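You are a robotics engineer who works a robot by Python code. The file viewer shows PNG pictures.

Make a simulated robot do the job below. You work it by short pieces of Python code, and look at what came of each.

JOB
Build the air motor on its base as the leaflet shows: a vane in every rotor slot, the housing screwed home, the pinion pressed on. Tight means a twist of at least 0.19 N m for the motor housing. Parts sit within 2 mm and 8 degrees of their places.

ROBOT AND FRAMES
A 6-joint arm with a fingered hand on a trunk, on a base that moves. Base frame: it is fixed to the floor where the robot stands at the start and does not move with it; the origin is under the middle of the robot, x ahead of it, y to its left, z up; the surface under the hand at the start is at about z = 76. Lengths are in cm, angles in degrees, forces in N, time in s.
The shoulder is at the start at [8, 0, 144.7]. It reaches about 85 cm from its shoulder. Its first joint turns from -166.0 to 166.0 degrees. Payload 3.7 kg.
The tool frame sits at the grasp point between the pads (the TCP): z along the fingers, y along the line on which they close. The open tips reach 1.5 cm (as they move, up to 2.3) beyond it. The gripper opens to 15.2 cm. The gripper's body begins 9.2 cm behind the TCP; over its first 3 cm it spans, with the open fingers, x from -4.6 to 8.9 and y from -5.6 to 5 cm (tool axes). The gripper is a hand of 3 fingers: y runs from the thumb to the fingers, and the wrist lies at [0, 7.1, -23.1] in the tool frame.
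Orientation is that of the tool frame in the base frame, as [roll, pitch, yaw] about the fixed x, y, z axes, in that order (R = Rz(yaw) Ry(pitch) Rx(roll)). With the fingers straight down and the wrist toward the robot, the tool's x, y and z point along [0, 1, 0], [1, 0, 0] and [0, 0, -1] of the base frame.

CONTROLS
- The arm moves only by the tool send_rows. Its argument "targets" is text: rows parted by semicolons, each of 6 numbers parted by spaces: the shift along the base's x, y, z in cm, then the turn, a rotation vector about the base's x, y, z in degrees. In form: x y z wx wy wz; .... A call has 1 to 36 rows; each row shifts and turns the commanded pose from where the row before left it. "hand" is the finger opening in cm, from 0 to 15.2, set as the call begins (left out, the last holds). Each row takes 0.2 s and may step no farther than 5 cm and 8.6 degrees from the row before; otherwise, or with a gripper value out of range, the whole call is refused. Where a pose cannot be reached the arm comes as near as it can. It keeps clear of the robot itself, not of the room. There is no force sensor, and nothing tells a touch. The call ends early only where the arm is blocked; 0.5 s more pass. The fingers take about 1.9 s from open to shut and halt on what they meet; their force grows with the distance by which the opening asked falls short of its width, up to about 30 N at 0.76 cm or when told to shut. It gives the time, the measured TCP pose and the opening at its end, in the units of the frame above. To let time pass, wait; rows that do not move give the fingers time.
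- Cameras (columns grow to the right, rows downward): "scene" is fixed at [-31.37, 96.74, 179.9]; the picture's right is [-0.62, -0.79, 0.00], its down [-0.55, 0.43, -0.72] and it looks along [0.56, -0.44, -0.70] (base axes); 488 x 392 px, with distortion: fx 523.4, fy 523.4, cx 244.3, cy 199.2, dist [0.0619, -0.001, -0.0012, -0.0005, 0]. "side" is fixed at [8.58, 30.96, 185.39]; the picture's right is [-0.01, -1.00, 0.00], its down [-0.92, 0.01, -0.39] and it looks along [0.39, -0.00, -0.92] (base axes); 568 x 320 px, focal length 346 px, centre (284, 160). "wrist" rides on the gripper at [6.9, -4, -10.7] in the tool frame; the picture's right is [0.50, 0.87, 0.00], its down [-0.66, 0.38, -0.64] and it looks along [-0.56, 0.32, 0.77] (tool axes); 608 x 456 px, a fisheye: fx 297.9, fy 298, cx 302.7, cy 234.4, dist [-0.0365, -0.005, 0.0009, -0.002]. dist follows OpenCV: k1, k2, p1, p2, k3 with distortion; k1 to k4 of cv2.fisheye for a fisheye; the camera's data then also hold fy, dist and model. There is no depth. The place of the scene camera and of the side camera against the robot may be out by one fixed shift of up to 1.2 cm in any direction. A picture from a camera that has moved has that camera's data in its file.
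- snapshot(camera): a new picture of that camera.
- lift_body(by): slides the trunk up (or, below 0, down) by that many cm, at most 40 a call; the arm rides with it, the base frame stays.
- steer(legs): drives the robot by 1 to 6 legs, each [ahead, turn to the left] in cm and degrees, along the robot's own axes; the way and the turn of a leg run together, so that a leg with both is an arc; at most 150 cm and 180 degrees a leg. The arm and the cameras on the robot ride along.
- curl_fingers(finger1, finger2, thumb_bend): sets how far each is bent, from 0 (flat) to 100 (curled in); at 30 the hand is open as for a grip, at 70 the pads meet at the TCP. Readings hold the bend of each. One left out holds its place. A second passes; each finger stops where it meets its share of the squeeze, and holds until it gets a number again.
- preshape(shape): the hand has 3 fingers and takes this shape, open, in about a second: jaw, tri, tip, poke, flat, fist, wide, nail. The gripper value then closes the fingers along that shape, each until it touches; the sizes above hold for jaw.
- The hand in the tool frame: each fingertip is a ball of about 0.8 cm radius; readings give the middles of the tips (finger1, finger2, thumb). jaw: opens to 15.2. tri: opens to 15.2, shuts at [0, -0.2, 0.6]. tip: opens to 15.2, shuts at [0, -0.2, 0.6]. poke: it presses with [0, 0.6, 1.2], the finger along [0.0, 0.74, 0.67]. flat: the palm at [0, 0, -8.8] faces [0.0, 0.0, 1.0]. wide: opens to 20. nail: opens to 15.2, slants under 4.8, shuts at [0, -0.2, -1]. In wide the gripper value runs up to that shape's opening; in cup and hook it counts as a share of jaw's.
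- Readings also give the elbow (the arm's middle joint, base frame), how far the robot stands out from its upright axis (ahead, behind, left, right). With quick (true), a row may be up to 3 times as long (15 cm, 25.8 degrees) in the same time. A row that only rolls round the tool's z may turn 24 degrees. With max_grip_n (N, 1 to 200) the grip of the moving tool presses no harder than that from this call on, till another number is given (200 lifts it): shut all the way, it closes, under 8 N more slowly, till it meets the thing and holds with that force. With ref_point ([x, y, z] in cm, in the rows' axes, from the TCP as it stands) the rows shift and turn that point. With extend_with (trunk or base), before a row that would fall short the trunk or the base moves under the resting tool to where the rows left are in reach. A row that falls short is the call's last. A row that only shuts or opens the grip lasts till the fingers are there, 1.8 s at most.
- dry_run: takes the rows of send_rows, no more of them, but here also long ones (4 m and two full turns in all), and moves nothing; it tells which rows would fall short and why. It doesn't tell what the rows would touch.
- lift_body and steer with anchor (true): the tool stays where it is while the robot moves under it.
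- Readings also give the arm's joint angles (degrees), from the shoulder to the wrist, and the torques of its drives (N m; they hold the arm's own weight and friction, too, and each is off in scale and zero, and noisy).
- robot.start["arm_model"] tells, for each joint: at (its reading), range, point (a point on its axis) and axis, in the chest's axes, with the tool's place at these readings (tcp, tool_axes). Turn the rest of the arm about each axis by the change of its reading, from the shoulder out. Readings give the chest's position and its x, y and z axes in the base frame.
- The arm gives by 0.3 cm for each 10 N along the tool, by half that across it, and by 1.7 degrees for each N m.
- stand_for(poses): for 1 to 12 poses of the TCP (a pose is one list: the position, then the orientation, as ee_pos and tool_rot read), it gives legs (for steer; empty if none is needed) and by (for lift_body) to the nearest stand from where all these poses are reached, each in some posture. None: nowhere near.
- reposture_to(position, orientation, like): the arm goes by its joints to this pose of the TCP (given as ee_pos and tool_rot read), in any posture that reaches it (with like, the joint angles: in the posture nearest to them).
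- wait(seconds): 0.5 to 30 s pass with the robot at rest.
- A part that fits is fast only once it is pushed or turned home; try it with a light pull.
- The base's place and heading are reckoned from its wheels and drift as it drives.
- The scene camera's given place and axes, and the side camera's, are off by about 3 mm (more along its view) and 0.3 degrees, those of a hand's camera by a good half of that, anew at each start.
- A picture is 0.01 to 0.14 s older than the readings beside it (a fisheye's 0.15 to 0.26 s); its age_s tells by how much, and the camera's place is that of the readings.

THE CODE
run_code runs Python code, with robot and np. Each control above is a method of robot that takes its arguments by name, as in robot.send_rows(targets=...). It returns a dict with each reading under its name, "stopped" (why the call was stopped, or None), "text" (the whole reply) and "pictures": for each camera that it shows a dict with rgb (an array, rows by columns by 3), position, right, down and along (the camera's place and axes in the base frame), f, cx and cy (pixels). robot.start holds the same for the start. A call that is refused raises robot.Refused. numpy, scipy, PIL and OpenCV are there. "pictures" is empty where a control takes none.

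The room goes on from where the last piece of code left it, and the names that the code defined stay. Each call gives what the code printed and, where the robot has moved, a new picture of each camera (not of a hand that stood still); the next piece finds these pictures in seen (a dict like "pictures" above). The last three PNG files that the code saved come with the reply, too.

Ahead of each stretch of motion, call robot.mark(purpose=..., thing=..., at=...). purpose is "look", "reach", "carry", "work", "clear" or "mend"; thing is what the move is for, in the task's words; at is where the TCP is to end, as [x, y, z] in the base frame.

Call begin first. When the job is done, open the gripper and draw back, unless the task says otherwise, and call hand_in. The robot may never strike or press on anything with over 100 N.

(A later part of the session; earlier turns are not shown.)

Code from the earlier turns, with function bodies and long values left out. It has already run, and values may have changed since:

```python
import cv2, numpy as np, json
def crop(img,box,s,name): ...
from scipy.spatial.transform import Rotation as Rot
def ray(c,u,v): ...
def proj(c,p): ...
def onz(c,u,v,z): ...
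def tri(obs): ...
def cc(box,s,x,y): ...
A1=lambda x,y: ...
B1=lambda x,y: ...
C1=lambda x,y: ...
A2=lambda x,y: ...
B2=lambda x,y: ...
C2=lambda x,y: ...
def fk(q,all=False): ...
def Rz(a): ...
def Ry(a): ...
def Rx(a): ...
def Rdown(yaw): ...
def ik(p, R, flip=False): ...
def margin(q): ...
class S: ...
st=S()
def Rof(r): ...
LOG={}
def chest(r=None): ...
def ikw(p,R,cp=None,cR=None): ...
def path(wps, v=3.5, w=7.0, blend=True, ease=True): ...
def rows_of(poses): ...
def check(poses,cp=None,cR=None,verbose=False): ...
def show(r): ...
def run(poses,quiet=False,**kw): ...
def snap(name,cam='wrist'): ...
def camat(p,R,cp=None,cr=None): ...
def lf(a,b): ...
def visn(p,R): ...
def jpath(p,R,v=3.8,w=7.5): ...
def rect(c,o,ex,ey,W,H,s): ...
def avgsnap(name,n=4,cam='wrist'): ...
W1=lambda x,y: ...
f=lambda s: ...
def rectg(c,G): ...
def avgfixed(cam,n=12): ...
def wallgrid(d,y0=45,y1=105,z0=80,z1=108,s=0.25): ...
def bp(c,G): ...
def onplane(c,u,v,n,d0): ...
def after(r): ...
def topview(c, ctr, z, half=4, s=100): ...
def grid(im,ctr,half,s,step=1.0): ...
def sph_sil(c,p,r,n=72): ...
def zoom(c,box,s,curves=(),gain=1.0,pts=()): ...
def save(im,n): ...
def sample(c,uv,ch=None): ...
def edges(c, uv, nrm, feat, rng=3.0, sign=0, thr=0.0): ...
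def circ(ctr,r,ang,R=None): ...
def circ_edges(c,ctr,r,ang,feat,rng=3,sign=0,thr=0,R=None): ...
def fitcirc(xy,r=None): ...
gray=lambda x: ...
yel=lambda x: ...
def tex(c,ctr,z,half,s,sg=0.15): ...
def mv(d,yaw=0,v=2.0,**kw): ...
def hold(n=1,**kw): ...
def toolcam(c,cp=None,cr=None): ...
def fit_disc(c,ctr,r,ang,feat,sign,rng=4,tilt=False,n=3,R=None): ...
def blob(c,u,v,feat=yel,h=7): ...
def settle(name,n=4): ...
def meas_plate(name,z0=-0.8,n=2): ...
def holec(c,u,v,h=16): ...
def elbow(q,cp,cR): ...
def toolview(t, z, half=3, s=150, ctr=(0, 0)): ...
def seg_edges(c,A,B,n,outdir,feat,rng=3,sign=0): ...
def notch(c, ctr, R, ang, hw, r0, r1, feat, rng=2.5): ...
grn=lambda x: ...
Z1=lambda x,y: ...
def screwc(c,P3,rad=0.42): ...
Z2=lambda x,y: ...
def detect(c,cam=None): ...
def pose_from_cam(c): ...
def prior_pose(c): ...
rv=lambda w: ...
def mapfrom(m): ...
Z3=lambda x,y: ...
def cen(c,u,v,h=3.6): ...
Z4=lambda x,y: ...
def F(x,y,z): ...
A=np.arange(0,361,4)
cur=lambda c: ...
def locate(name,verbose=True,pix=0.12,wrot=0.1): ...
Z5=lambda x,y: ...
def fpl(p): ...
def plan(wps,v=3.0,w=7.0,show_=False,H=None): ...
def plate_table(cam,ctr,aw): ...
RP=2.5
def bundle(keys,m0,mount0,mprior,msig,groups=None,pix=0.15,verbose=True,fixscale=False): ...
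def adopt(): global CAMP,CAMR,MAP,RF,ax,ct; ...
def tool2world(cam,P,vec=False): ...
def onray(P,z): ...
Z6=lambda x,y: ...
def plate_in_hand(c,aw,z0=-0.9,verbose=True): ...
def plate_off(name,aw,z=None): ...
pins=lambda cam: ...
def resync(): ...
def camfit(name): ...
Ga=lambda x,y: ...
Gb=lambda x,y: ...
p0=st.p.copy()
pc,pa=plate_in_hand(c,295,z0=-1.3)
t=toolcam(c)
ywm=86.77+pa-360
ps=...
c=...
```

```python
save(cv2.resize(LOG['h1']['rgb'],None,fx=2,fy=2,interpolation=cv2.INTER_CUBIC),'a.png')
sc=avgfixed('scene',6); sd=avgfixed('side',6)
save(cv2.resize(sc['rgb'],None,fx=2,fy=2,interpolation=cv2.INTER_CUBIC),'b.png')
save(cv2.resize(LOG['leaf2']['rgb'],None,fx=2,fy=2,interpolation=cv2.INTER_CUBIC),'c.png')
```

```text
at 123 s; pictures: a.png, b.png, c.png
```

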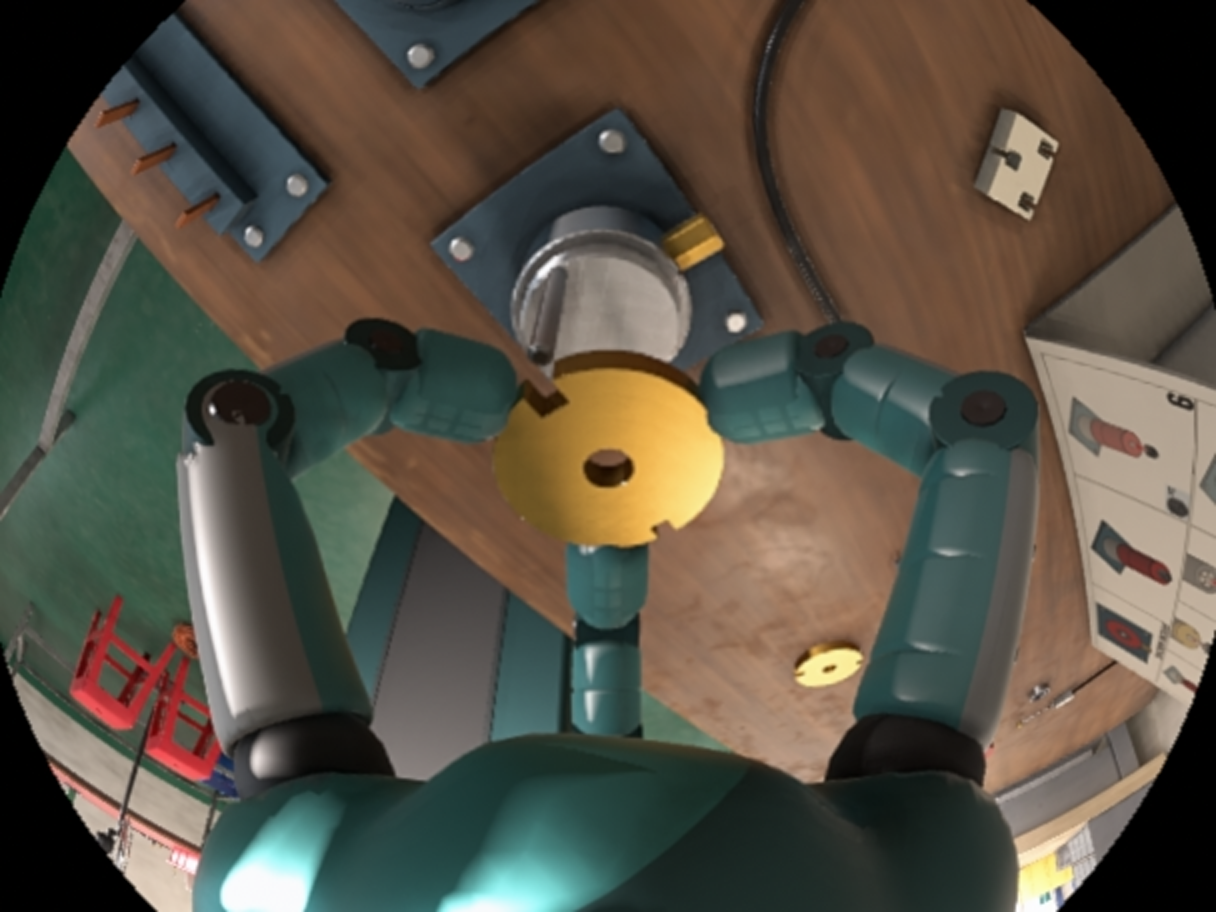

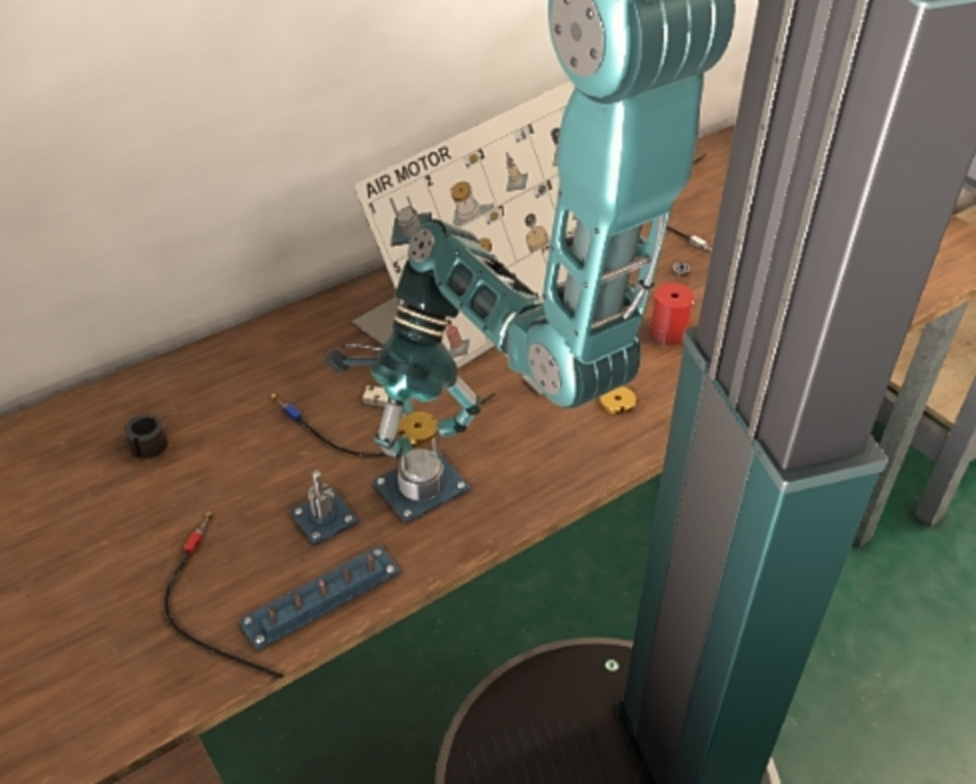

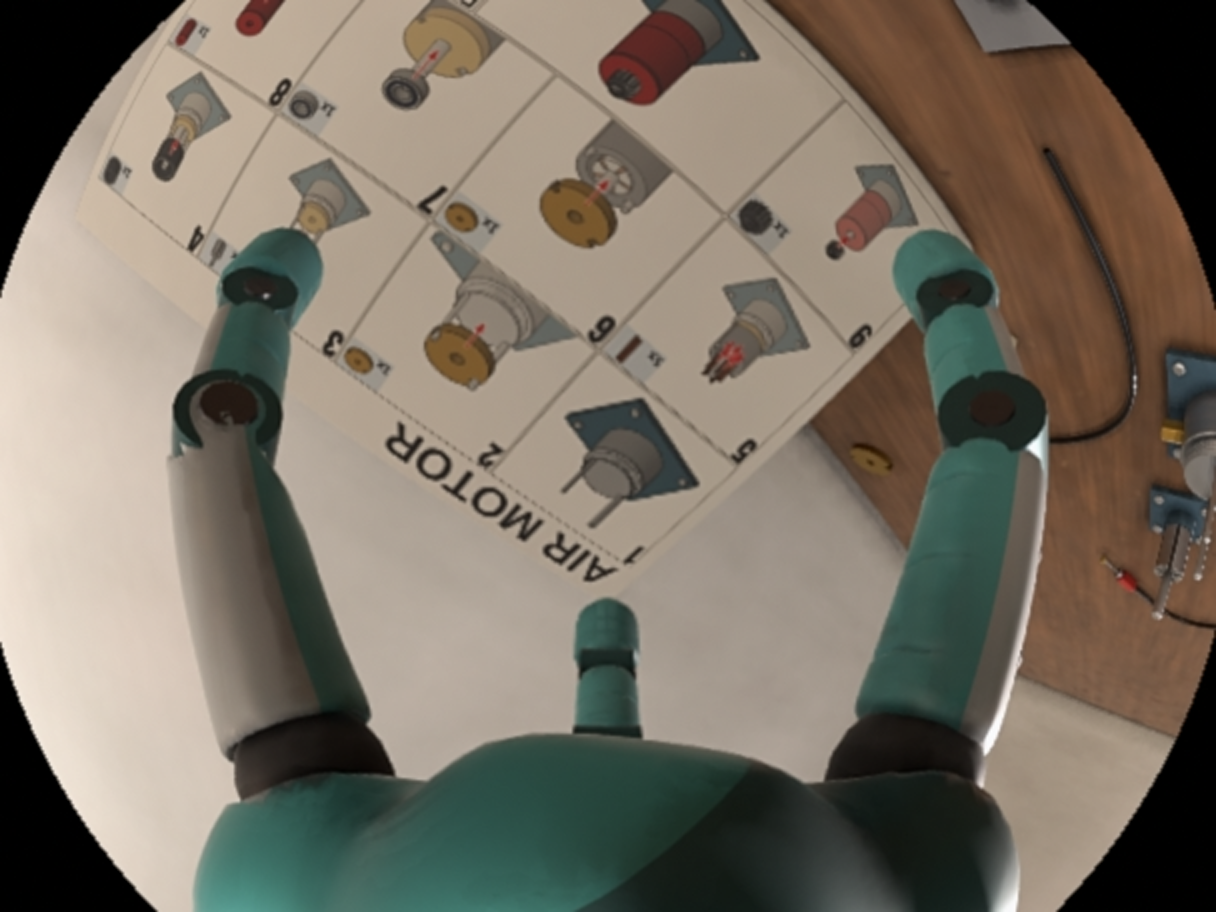

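```python
robot.mark(purpose='carry',thing='first end plate',at=[44.55,47.55,80.2])
r=mv([-0.15,0.28,-0.4],yaw=0.2)
c=settle('h2'); off,da=plate_off('h2',295)
cam=LOG['h2']['cam']
save(zoom(cam,(230,100,380,290),6,pins(cam)),'a.png')
```

```text
t 124.2 stopped None pos [44.76, 47.56, 85.59] rot [-179.6, -0.1, 21.9] w 4.71 bend [63.0, 63.0, 49.0]
  tips [[2.73, 1.6, -1.0], [-2.54, 1.55, -0.95], [-0.06, -3.2, -0.97]] q [72.8, -1.0, 0.0, 88.4, 36.8, -104.6, 67.6] tq [0.36, 6.96, -0.34, 5.15, 0.93, -0.22, -0.15] chest [15.69, 35.8, 147.4] [15.76, 35.79, 68.3]
  err [ 0.26 -0.02  0.09] [ 0.408  0.058 -0.31 ]
h2 n 6 rms 0.19 d [-0.096 -0.092 -0.116 -0.014 -0.027 -0.072] fit [44.756 47.482 85.469] fit-cmd [ 0.256 -0.098 -0.031] sd [0.015 0.016 0.018]
plate [-0.036  0.081 -1.228] 0.0066 tilt [-0.031  0.093 -1.226] [ 0.538 -0.215] hole [-0.02   0.08   0.535] wide [ 0.367 -0.328  1.873] narrow [ 0.231 -0.232  2.062] angle 295.24
  world off [-0.051  0.043 86.697] angle off -0.14 if centred [-0.002  0.105 86.791]
at 125 s; pictures: scene, wrist, side, a.png
```

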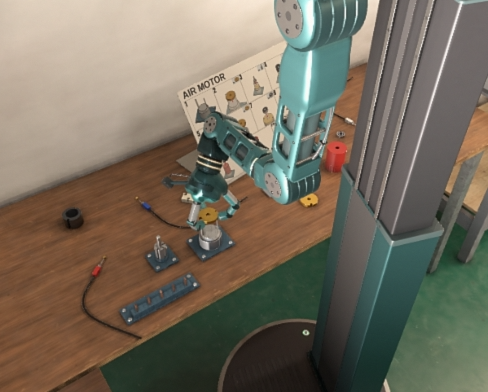

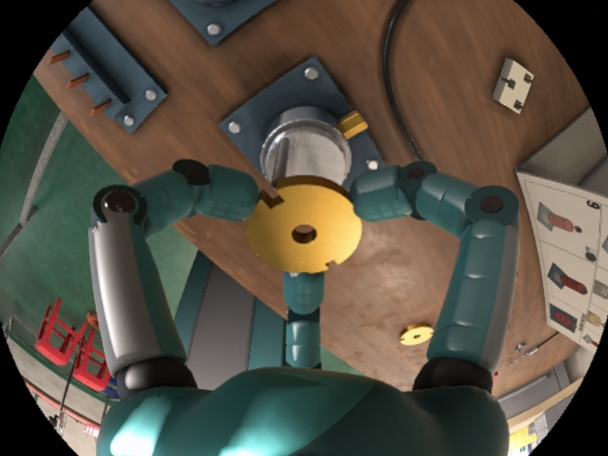

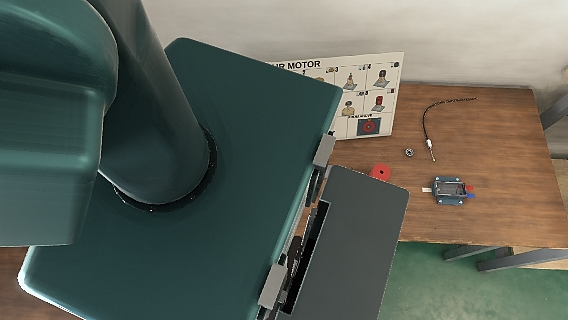

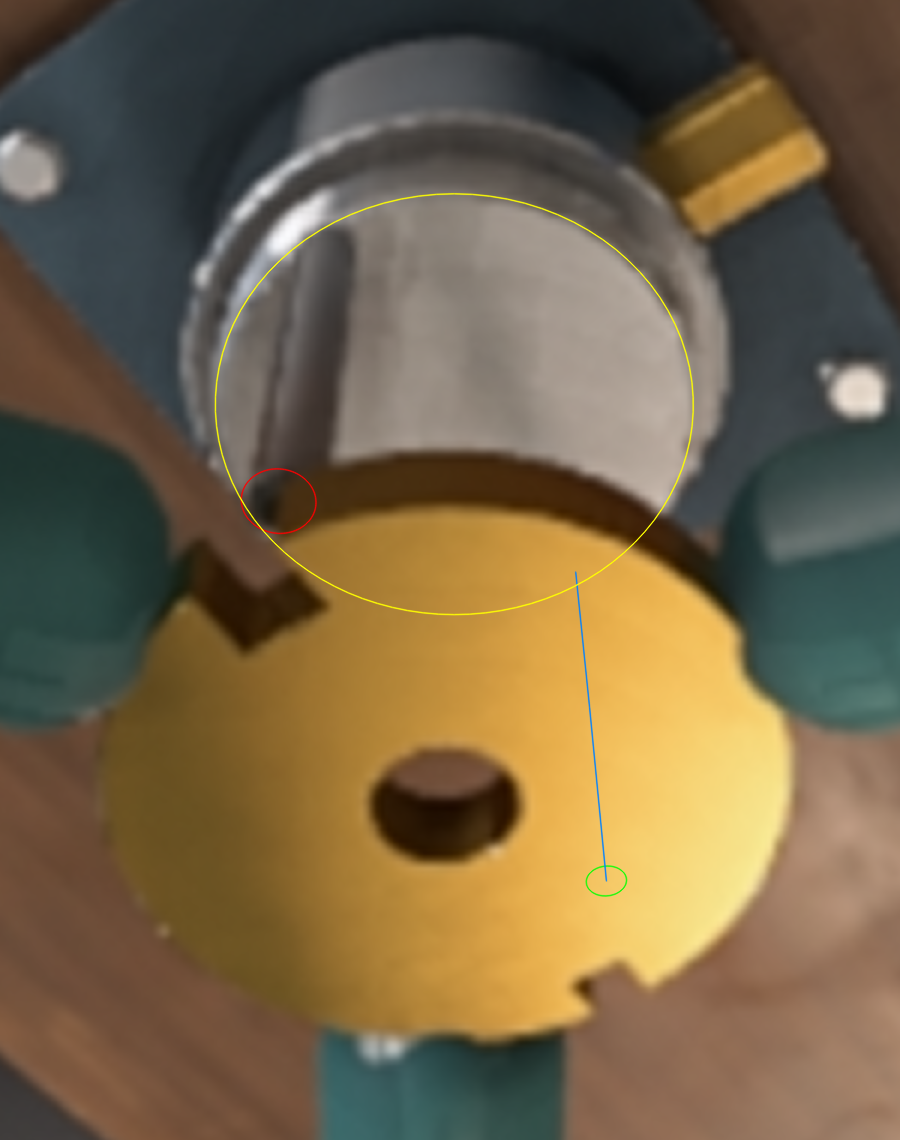

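```python
def cyl_sil(cam,base,r,z0,z1):
    d=np.array(base)[:2]-cam['position'][:2]; d/=np.linalg.norm(d); n=np.array([-d[1],d[0],0])
    zs=np.linspace(z0,z1,12)
    return [proj(cam,np.array([[base[0],base[1],z] for z in zs])+s*r*n) for s in (1,-1)]
ims=[]
for k in ['h1','h2']:
    cam=LOG[k]['cam']; b=F(0,2.22,0)
    cur=cyl_sil(cam,b,0.27,80.6,85.5)+[proj(cam,circ(F(0,2.22,85.5),0.27,A))]
    u=proj(cam,F(0,2.22,83.5)); box=(int(u[0])-22,int(u[1])-38,int(u[0])+22,int(u[1])+52)
    ims+= [zoom(cam,box,9,(),1.5),zoom(cam,box,9,cur,1.5)]
save(np.hstack(ims),'a.png')
for k in ['h1','h2']:
    cam=LOG[k]['cam']; b=F(0,2.22,0); d=b[:2]-cam['position'][:2]; d/=np.linalg.norm(d); n=np.array([-d[1],d[0],0]); print(k,n)
    t=np.arange(-0.6,0.61,0.05)
    for z in (81.5,82.5,83.5,84.3,84.9):
        P=F(0,2.22,z)+t[:,None]*n; print(z,np.round(sample(cam,proj(cam,P)).mean(-1)).astype(int))
```

```text
h1 [ 0.606 -0.796  0.   ]
81.5 [129 170 173 161 142 115  98  90  89 102 113 103  91  84  77  73  71  69  70  83 103 109 109 110 110]
82.5 [132 132 112  96  96  97  93  86  78  88 102  99  88  78  72  69  67  66  66  80 101 114 117 117 117]
83.5 [138 141 126 117 116 116 116 101  83  91 101  97  85  75  67  62  61  60  61  80 109 119 123 122 123]
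84.3 [103 116 136 130 121 118 120 110  82  90 105  96  84  74  66  62  61  60  62  85 115 128 128 127 128]
84.9 [ 69  83 103 108 104 109 120 118  83  79  97  98  86  76  68  63  61  60  60  76 110 131 132 131 134]
h2 [ 0.655 -0.755  0.   ]
81.5 [178 173 156 137 112  94  89  87  89  98 104  97  87  78  71  66  64  64  71  86 101 108 109 107 108]
82.5 [141 118 101  94  95  96  95  85  78  87 101  95  83  73  65  60  57  55  59  80 105 112 115 115 117]
83.5 [121 118 114 113 113 115 110  91  77  86  97  92  80  70  63  57  54  53  64  96 121 128 125 124 124]
84.3 [108 116 115 114 116 115 117  98  74  74  86  81  71  64  57  54  53  53  60  89 123 135 135 135 135]
84.9 [ 68  94 105 105 117 119 117  96  67  64  72  69  58  52  49  47  46  45  44  46  45  42  42  43  44]
at 125 s; pictures: a.png
```

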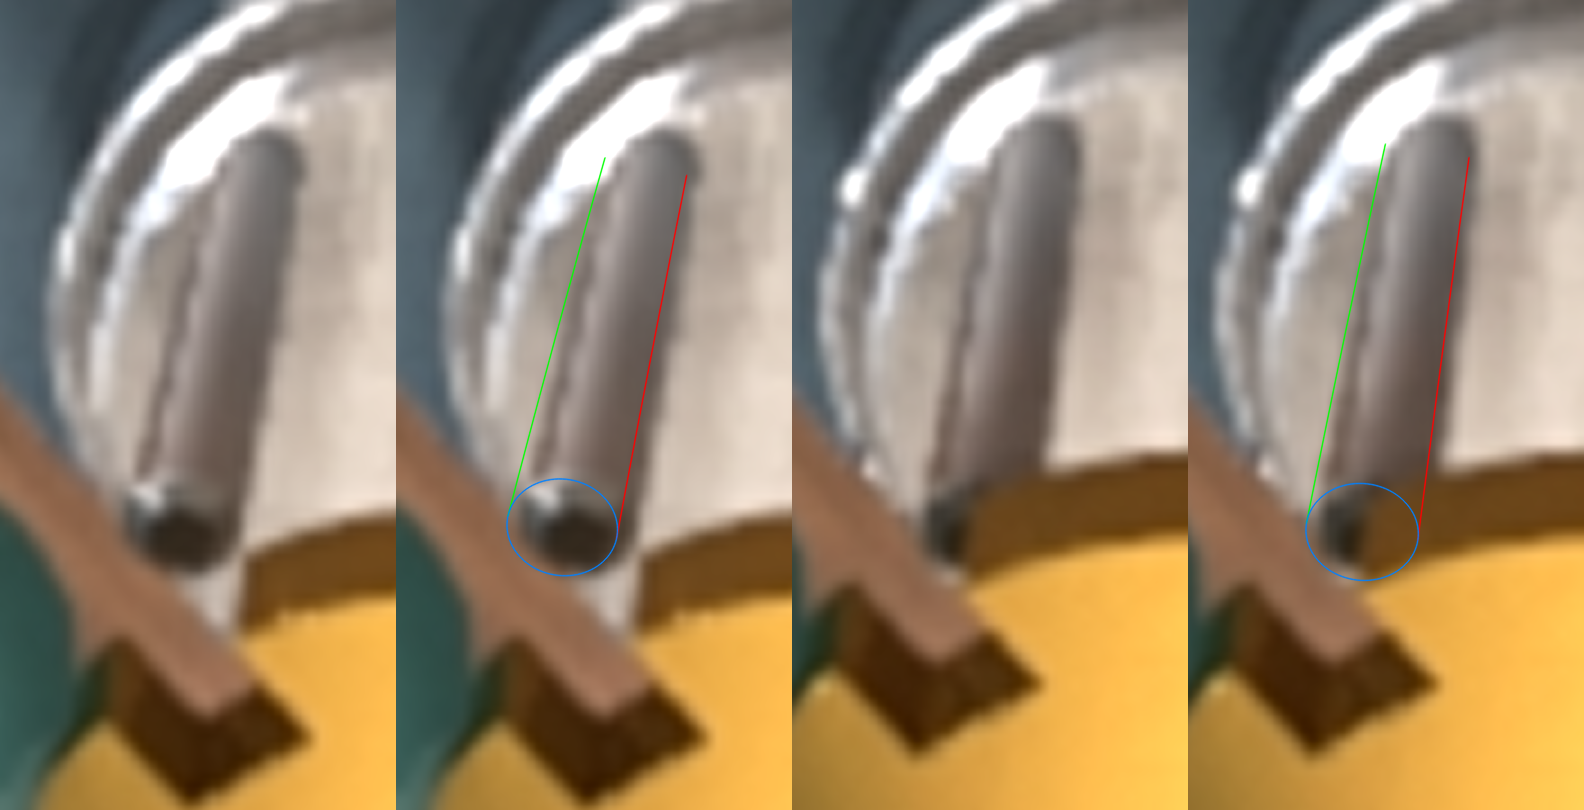

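```python
r=mv([0.045,-0.095,-0.3],yaw=0.1)
c=settle('h3'); off,da=plate_off('h3',295)
def pinview(k,zt=85.5,s=9):
    cam=LOG[k]['cam']; b=F(0,2.2,0)
    cur=cyl_sil(cam,b,0.3,80.6,zt)+[proj(cam,circ(F(0,2.2,zt),0.3,A))]
    u=proj(cam,F(0,2.2,zt)); box=(int(u[0])-25,int(u[1])-45,int(u[0])+30,int(u[1])+35)
    u=proj(cam,F(0,-2.3,zt)); box2=(int(u[0])-25,int(u[1])-45,int(u[0])+30,int(u[1])+35)
    return np.hstack([zoom(cam,box,s,(),1.5),zoom(cam,box,s,cur,1.5),zoom(cam,box2,s,[proj(cam,circ(F(0,-2.3,zt),0.2,A))],1.0)])
def pin_lat(k,zs=(82.5,83.5,84.2)):
    cam=LOG[k]['cam']; b=F(0,2.2,0); d=b[:2]-cam['position'][:2]; d/=np.linalg.norm(d); n=np.array([-d[1],d[0],0])
    o=[]
    for sg in (1,-1):
        e,s_,ok=seg_edges(cam,F(0,2.2,zs[0])+sg*0.31*n,F(0,2.2,zs[-1])+sg*0.31*n,10,n*sg,gray,2.5,1)
        X=onplane(cam,e[:,0],e[:,1],np.r_[d,0],np.r_[d,0]@b)-b; o.append(np.median(X@n))
    print('n',n,'edges',o,'mid',np.mean(o))
pin_lat('h3')
save(pinview('h3'),'a.png')
```

```text
t 125.4 stopped None pos [44.86, 47.43, 85.13] rot [-179.6, -0.1, 21.9] w 4.67 bend [63.0, 63.0, 49.0]
  tips [[2.73, 1.6, -1.0], [-2.54, 1.55, -0.95], [-0.06, -3.2, -0.97]] q [72.8, -0.9, 0.0, 87.8, 36.7, -104.2, 67.2] tq [0.82, 6.84, -0.29, 4.84, 0.73, -0.38, -0.16] chest [15.7, 35.79, 147.4] [15.76, 35.79, 68.3]
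  err [ 0.315 -0.055 -0.07 ] [ 0.408  0.058 -0.41 ]
h3 n 6 rms 0.16 d [-0.197 -0.158 -0.026  0.023  0.023 -0.073] fit [44.728 47.396 85.153] fit-cmd [ 0.183 -0.089 -0.047] sd [0.014 0.015 0.017]
plate [-0.053  0.088 -1.199] 0.0076 tilt [-0.027  0.088 -1.227] [0.785 0.064] hole [-0.039  0.082  0.534] wide [ 0.373 -0.332  1.879] narrow [ 0.224 -0.238  2.072] angle 295.17
  world off [-0.092 -0.057 86.351] angle off -0.1 if centred [-0.031  0.019 86.468]
n [ 0.65 -0.76  0.  ] edges [np.float64(0.33997616362323685), np.float64(-0.2650448243015645)] mid 0.03746566966083617
at 126 s; pictures: scene, wrist, side, a.png
```

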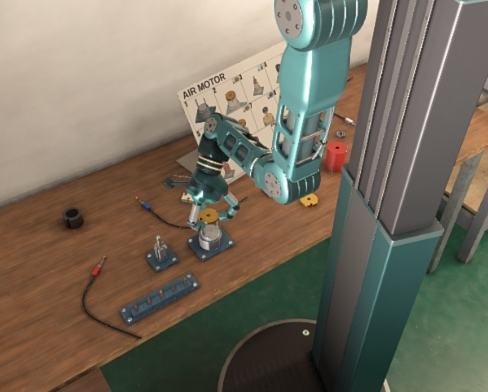

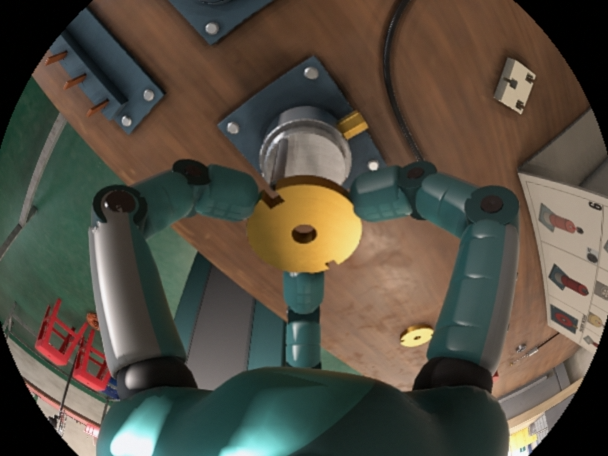

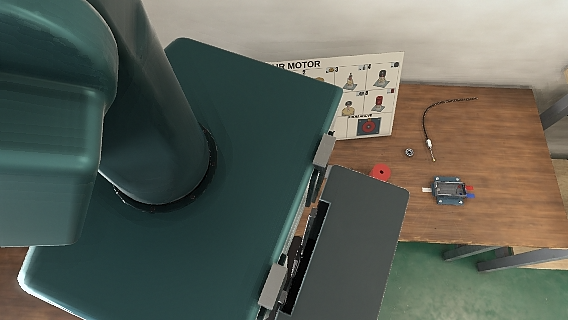

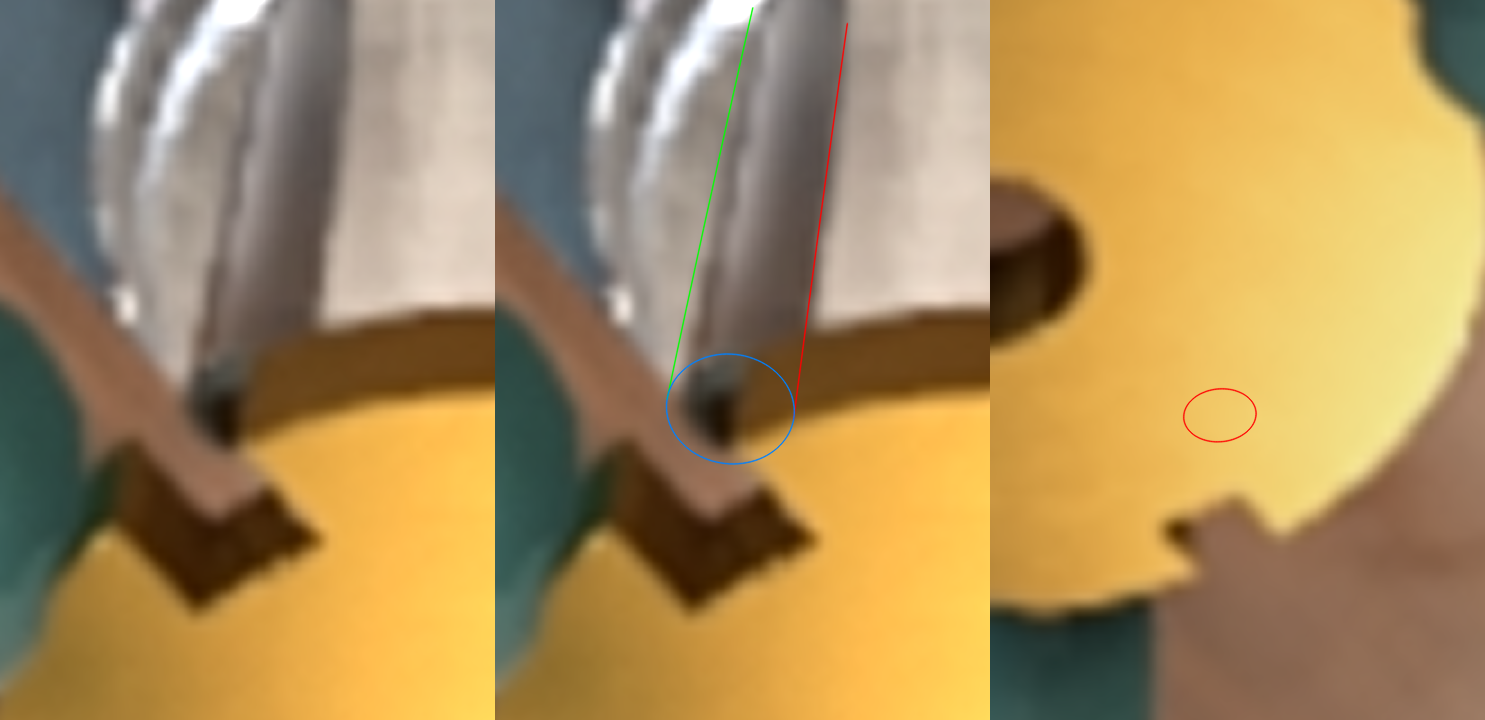

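```python
r=mv([0.08,-0.01,-0.1],yaw=0.1)
c=settle('h4'); off,da=plate_off('h4',295)
pin_lat('h4',(82.3,83.8))
save(pinview('h4'),'a.png')
```

```text
t 126.6 stopped None pos [44.77, 47.41, 85.06] rot [179.9, 0.1, 22.1] w 4.66 bend [63.0, 63.0, 49.0]
  tips [[2.73, 1.53, -1.03], [-2.57, 1.55, -0.95], [-0.06, -3.2, -0.97]] q [72.6, -0.7, 0.0, 87.3, 36.3, -103.9, 67.0] tq [-0.19, 6.98, -0.27, 5.02, 1.01, -0.23, -0.11] chest [15.71, 35.8, 147.4] [15.76, 35.79, 68.3]
  err [ 0.145 -0.065 -0.04 ] [-0.13   0.055 -0.31 ]
h4 n 6 rms 0.17 d [-0.109 -0.14  -0.038  0.108  0.015 -0.128] fit [44.829 47.428 85.044] fit-cmd [ 0.204 -0.047 -0.056] sd [0.014 0.017 0.016]
plate [-0.069  0.065 -1.202] 0.014 tilt [-0.018  0.063 -1.263] [1.365 0.353] hole [-0.051  0.074  0.532] wide [ 0.364 -0.336  1.853] narrow [ 0.21  -0.254  2.064] angle 294.89
  world off [-0.014 -0.002 86.246] angle off 0.35 if centred [ 0.048  0.077 86.365]
n [ 0.655 -0.756  0.   ] edges [np.float64(0.329233503243207), np.float64(-0.2673407568273234)] mid 0.030946373207941802
at 127 s; pictures: scene, wrist, side, a.png
```

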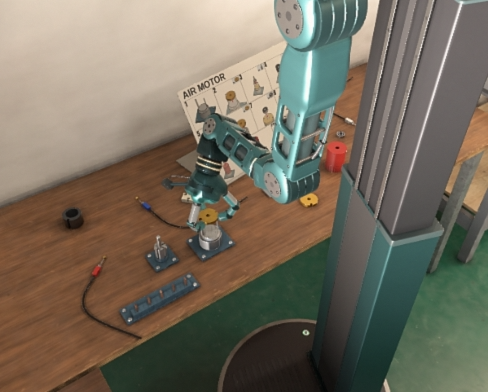

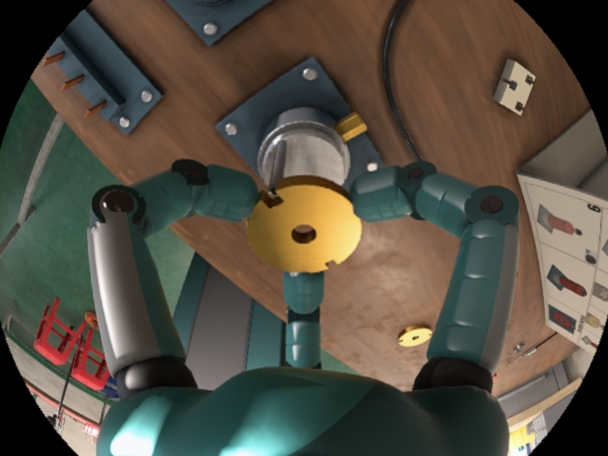

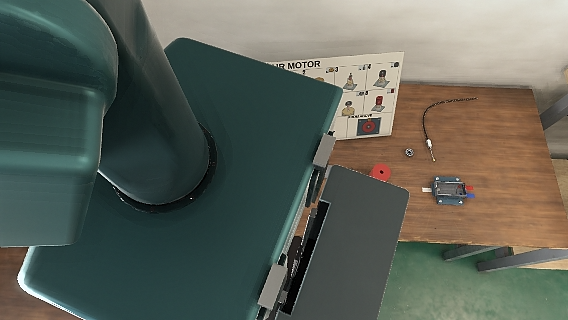

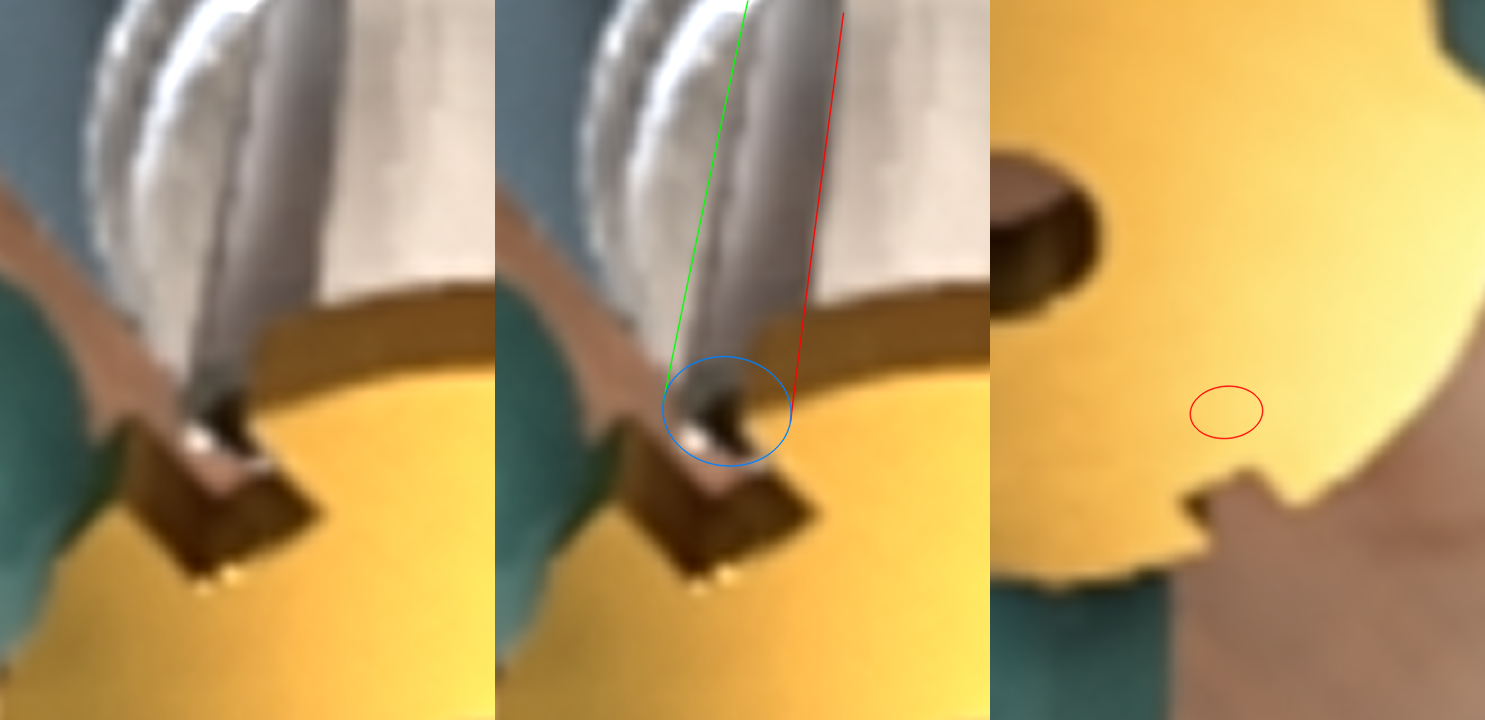

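```python
box=(236,165,372,285)
ims=[zoom(LOG[k],box,5,[proj(toolcam(LOG[k]),circ([0,0.07,-1.25],2.5,A))]) for k in ['h1','h2','h3','h4']]
save(np.vstack([np.hstack(ims[:2]),np.hstack(ims[2:])]),'a.png')
def shift(a,b,box):
    x0,y0,x1,y1=box; A_=LOG[a]['f32'][y0:y1,x0:x1].mean(-1).astype(np.float32); B_=LOG[b]['f32'][y0-3:y1+3,x0-3:x1+3].mean(-1).astype(np.float32)
    W=np.array([[1,0,3],[0,1,3]],np.float32)
    try: cc_,W=cv2.findTransformECC(A_,B_,W,cv2.MOTION_TRANSLATION,(3,100,1e-6),None,1)
    except Exception as e: return None
    return np.round(W[:,2]-3,2)
for k in ['h2','h3','h4']:
    print(k,'hole',shift('h1',k,(286,220,322,248)),'narrow',shift('h1',k,(322,254,342,272)),'wide',shift('h1',k,(266,199,290,212)),'f1',shift('h1',k,(400,160,430,185)),'f2',shift('h1',k,(172,158,210,186)),'th',shift('h1',k,(280,295,325,335)))
```

```text
h2 hole [-0.06 -0.05] narrow [-0.01 -0.14] wide [-0.15  0.01] f1 [ 0.22 -0.06] f2 [0.   0.01] th [ 0.08 -0.01]
h3 hole [-0.06 -0.1 ] narrow [-0.17 -0.41] wide [-0.15 -0.03] f1 [ 0.3  -0.07] f2 [0.01 0.03] th [ 0.05 -0.15]
h4 hole [-0.41  0.01] narrow [-0.35 -0.49] wide [-0.72  0.1 ] f1 [-0.01  0.09] f2 [-1.06 -0.08] th [ 0.02 -0.2 ]
at 127 s; pictures: a.png
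```

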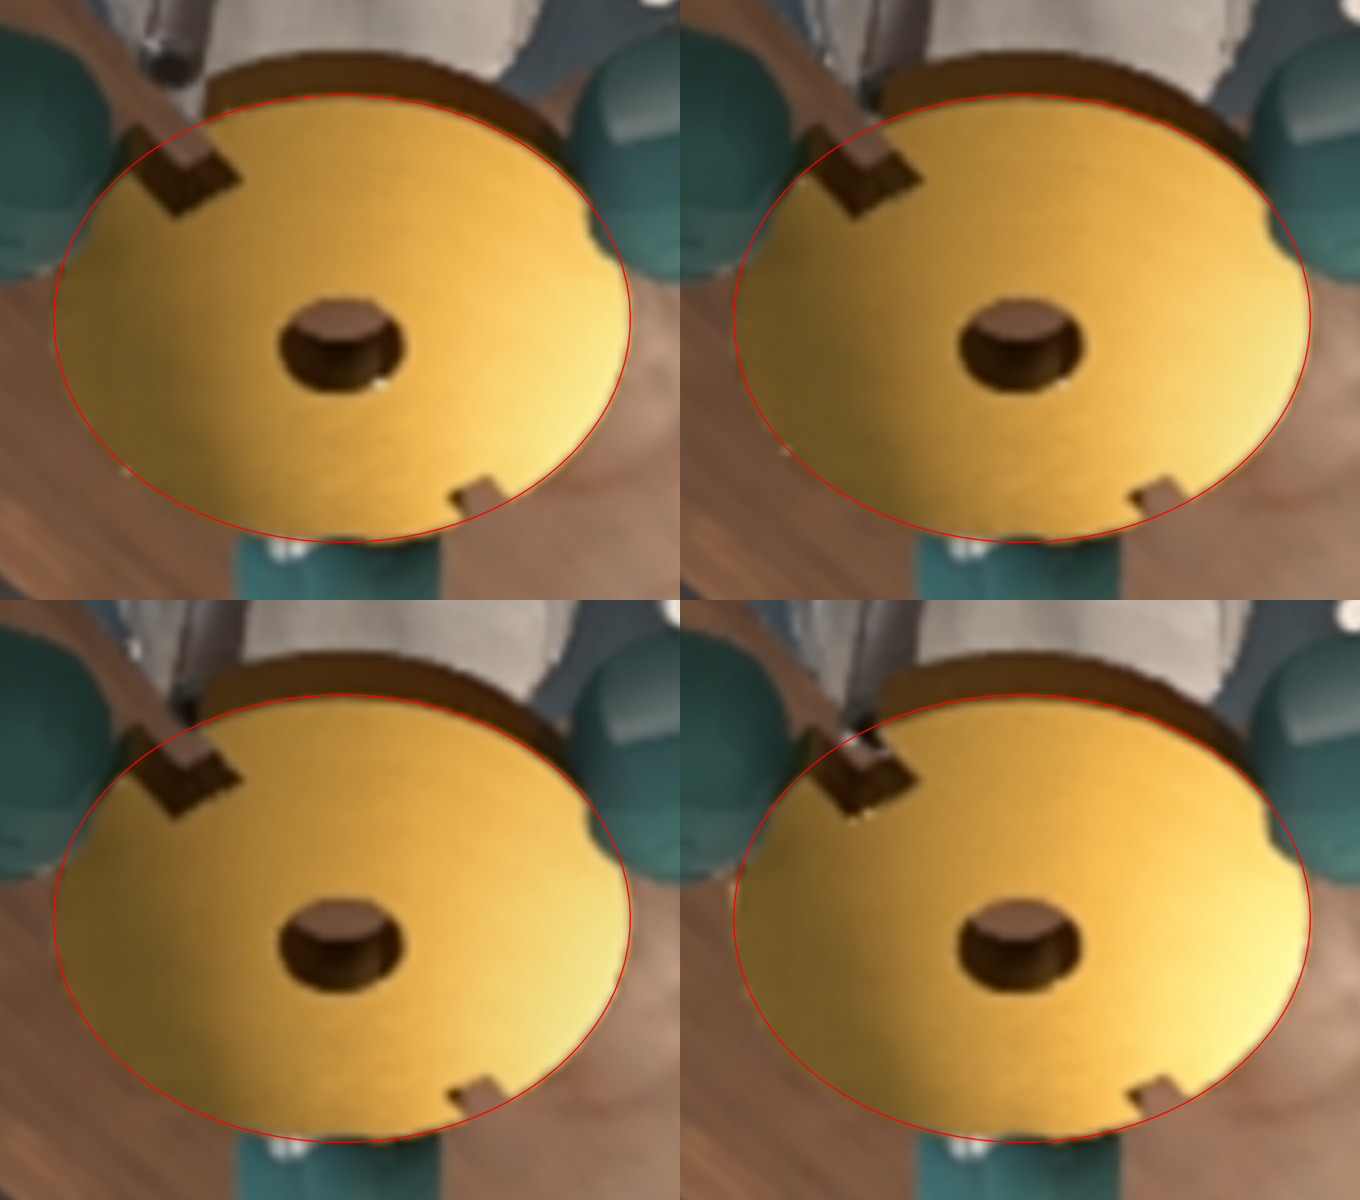

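```python
def lift(dz,**kw):
    r=robot.lift_body(by=dz,**kw); st.r=r
    if not kw.get('anchor'): st.p=st.p+[0,0,dz]
    show(r); return r
r=lift(-0.3)
c=settle('h5'); off,da=plate_off('h5',295)
pin_lat('h5',(82.0,83.4))
k='h5'; print(k,'hole',shift('h4',k,(286,220,322,248)),'narrow',shift('h4',k,(322,254,342,272)),'f1',shift('h4',k,(400,160,430,185)),'f2',shift('h4',k,(172,158,210,186)),'th',shift('h4',k,(280,295,325,335)))
save(pinview('h5'),'a.png')
```

```text
t 127.9 stopped None pos [44.77, 47.44, 85.01] rot [180.0, 0.0, 22.1] w 4.67 bend [63.0, 63.0, 49.0]
  tips [[2.73, 1.53, -1.03], [-2.57, 1.55, -0.95], [0.06, -3.19, -1.01]] q [72.6, -0.7, 0.0, 86.7, 36.2, -103.5, 66.7] tq [0.03, 6.68, -0.48, 4.83, 1.01, -0.24, -0.19] chest [15.68, 35.77, 147.4] [15.76, 35.79, 68.3]
h5 n 6 rms 0.15 d [-0.089 -0.112 -0.131 -0.128 -0.18  -0.066] fit [44.804 47.429 84.861] fit-cmd [ 0.179 -0.046  0.061] sd [0.017 0.017 0.016]
plate [-0.094  0.077 -1.202] 0.0122 tilt [-0.04   0.06  -1.269] [1.025 0.55 ] hole [-0.082  0.076  0.534] wide [ 0.359 -0.34   1.865] narrow [ 0.227 -0.255  2.058] angle 294.95
  world off [-0.061 -0.019 86.062] angle off 0.35 if centred [ 0.017  0.082 86.213]
n [ 0.662 -0.75   0.   ] edges [np.float64(0.3177063858698561), np.float64(-0.2893154323346816)] mid 0.014195476767587256
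h5 hole [-0.3   0.45] narrow [-0.44  0.51] f1 [-0.14  0.2 ] f2 [-0.11 -0.19] th [-0.04  0.24]
at 128 s; pictures: scene, wrist, side, a.png
```

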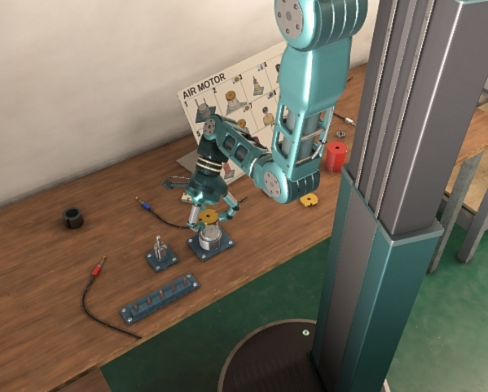

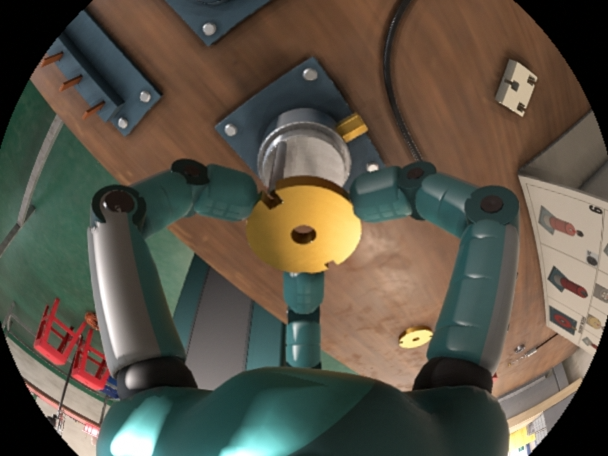

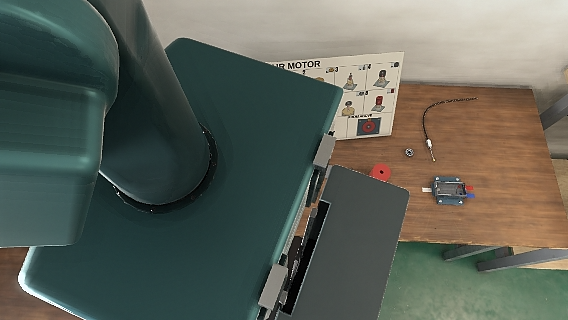

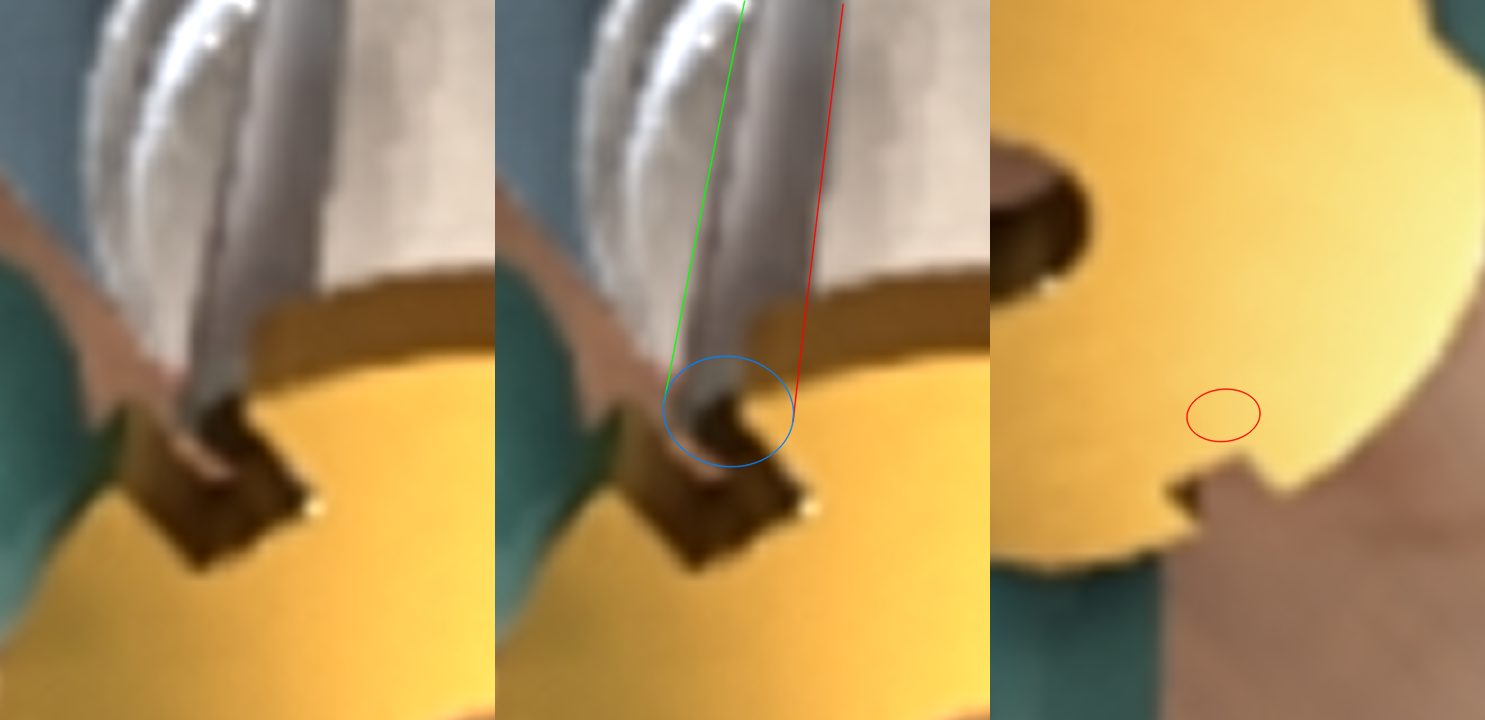

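```python
def track(a,b,pts,h=4):
    out=[]
    for (u,v) in pts:
        u,v=int(round(u)),int(round(v)); out.append(shift(a,b,(u-h,v-h,u+h+1,v+h+1)))
    return out
t=toolcam(LOG['h5']); P0=np.array([-0.05,0.07,-1.22])
pw=proj(t,P0+Rz(295)@[1.87,-0.35,0]); pw2=proj(t,P0+Rz(295)@[1.87,0.35,0]); pn=proj(t,P0+Rz(115)@[2.1,0,0]); ph=proj(t,P0)
print(pw,pw2,pn,ph)
for a,b in [('h2','h3'),('h3','h4'),('h4','h5')]:
    print(a,b,track(a,b,[pw,pw2],3),track(a,b,[pn],7),track(a,b,[ph],14))
for d in np.eye(3):
    print(d,[np.round(proj(t,P+0.1*d)-proj(t,P),2) for P in (P0+Rz(295)@[1.87,0,0],P0,P0+Rz(115)@[2.1,0,0])])
cam=LOG['h5']['cam']
def notchmodel(cam,pc,pa,zs=(0,0.7)):
    cur=[]
    for dz in zs:
        for an,hw,r0 in ((pa,0.35,1.865),(pa+180,0.24,2.06)):
            r1=np.sqrt(2.5**2-hw**2)
            q=np.array([[r1,hw,dz],[r0,hw,dz],[r0,-hw,dz],[r1,-hw,dz]])@Rz(an).T+pc
            cur.append(proj(cam,q))
    return cur
ims=[]
for k in ['h3','h4','h5']:
    t=toolcam(LOG[k]); pc,pa=plate_in_hand(LOG[k],295,verbose=False)
    ims.append(np.vstack([zoom(t,(256,178,290,214),14,(),2.0),zoom(t,(256,178,290,214),14,notchmodel(t,pc,pa)+[proj(LOG[k]['cam'],circ(F(0,2.2,85.5),0.3,A))],2.0)]))
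save(np.hstack(ims),'a.png')
for k in ['h1','h2','h3','h4','h5']: print(k,LOG[k]['fit'][0],Rot.from_matrix(LOG[k]['fit'][1]@Rdown(22).T).as_rotvec(degrees=True),LOG[k]['pc'])
```

```text
[269.901 209.   ] [283.544 200.701] [328.841 261.911] [303.335 234.044]
h2 h3 [array([ 0.04, -0.02], dtype=float32), array([-0.09,  0.1 ], dtype=float32)] [array([-0.19, -0.32], dtype=float32)] [array([ 0.01, -0.09], dtype=float32)]
h3 h4 [array([-1.03, -0.43], dtype=float32), array([-0.48,  0.25], dtype=float32)] [array([-0.2 , -0.07], dtype=float32)] [array([-0.38,  0.15], dtype=float32)]
h4 h5 [array([0.36, 1.41], dtype=float32), array([-1.4 ,  0.28], dtype=float32)] [array([-0.42,  0.59], dtype=float32)] [array([-0.31,  0.46], dtype=float32)]
[1. 0. 0.] [array([ 1.13, -1.79]), array([ 1.16, -1.54]), array([ 1.16, -1.29])]
[0. 1. 0.] [array([2.2 , 1.01]), array([2.  , 0.88]), array([1.76, 0.73])]
[0. 0. 1.] [array([ 0.18, -1.4 ]), array([ 0.  , -1.48]), array([-0.13, -1.5 ])]
h1 [44.931 47.122 85.739] [ 0.449  0.066 -0.137] [44.65 47.3  85.9 ]
h2 [44.756 47.482 85.469] [ 0.309  0.042 -0.134] [44.5  47.58 85.5 ]
h3 [44.728 47.396 85.153] [ 0.357  0.083 -0.163] [44.545 47.485 85.2  ]
h4 [44.829 47.428 85.044] [-0.018  0.034  0.011] [44.625 47.475 85.1  ]
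h5 [44.804 47.429 84.861] [-0.117 -0.143  0.062] [44.625 47.475 84.8  ]
at 128 s; pictures: a.png
```

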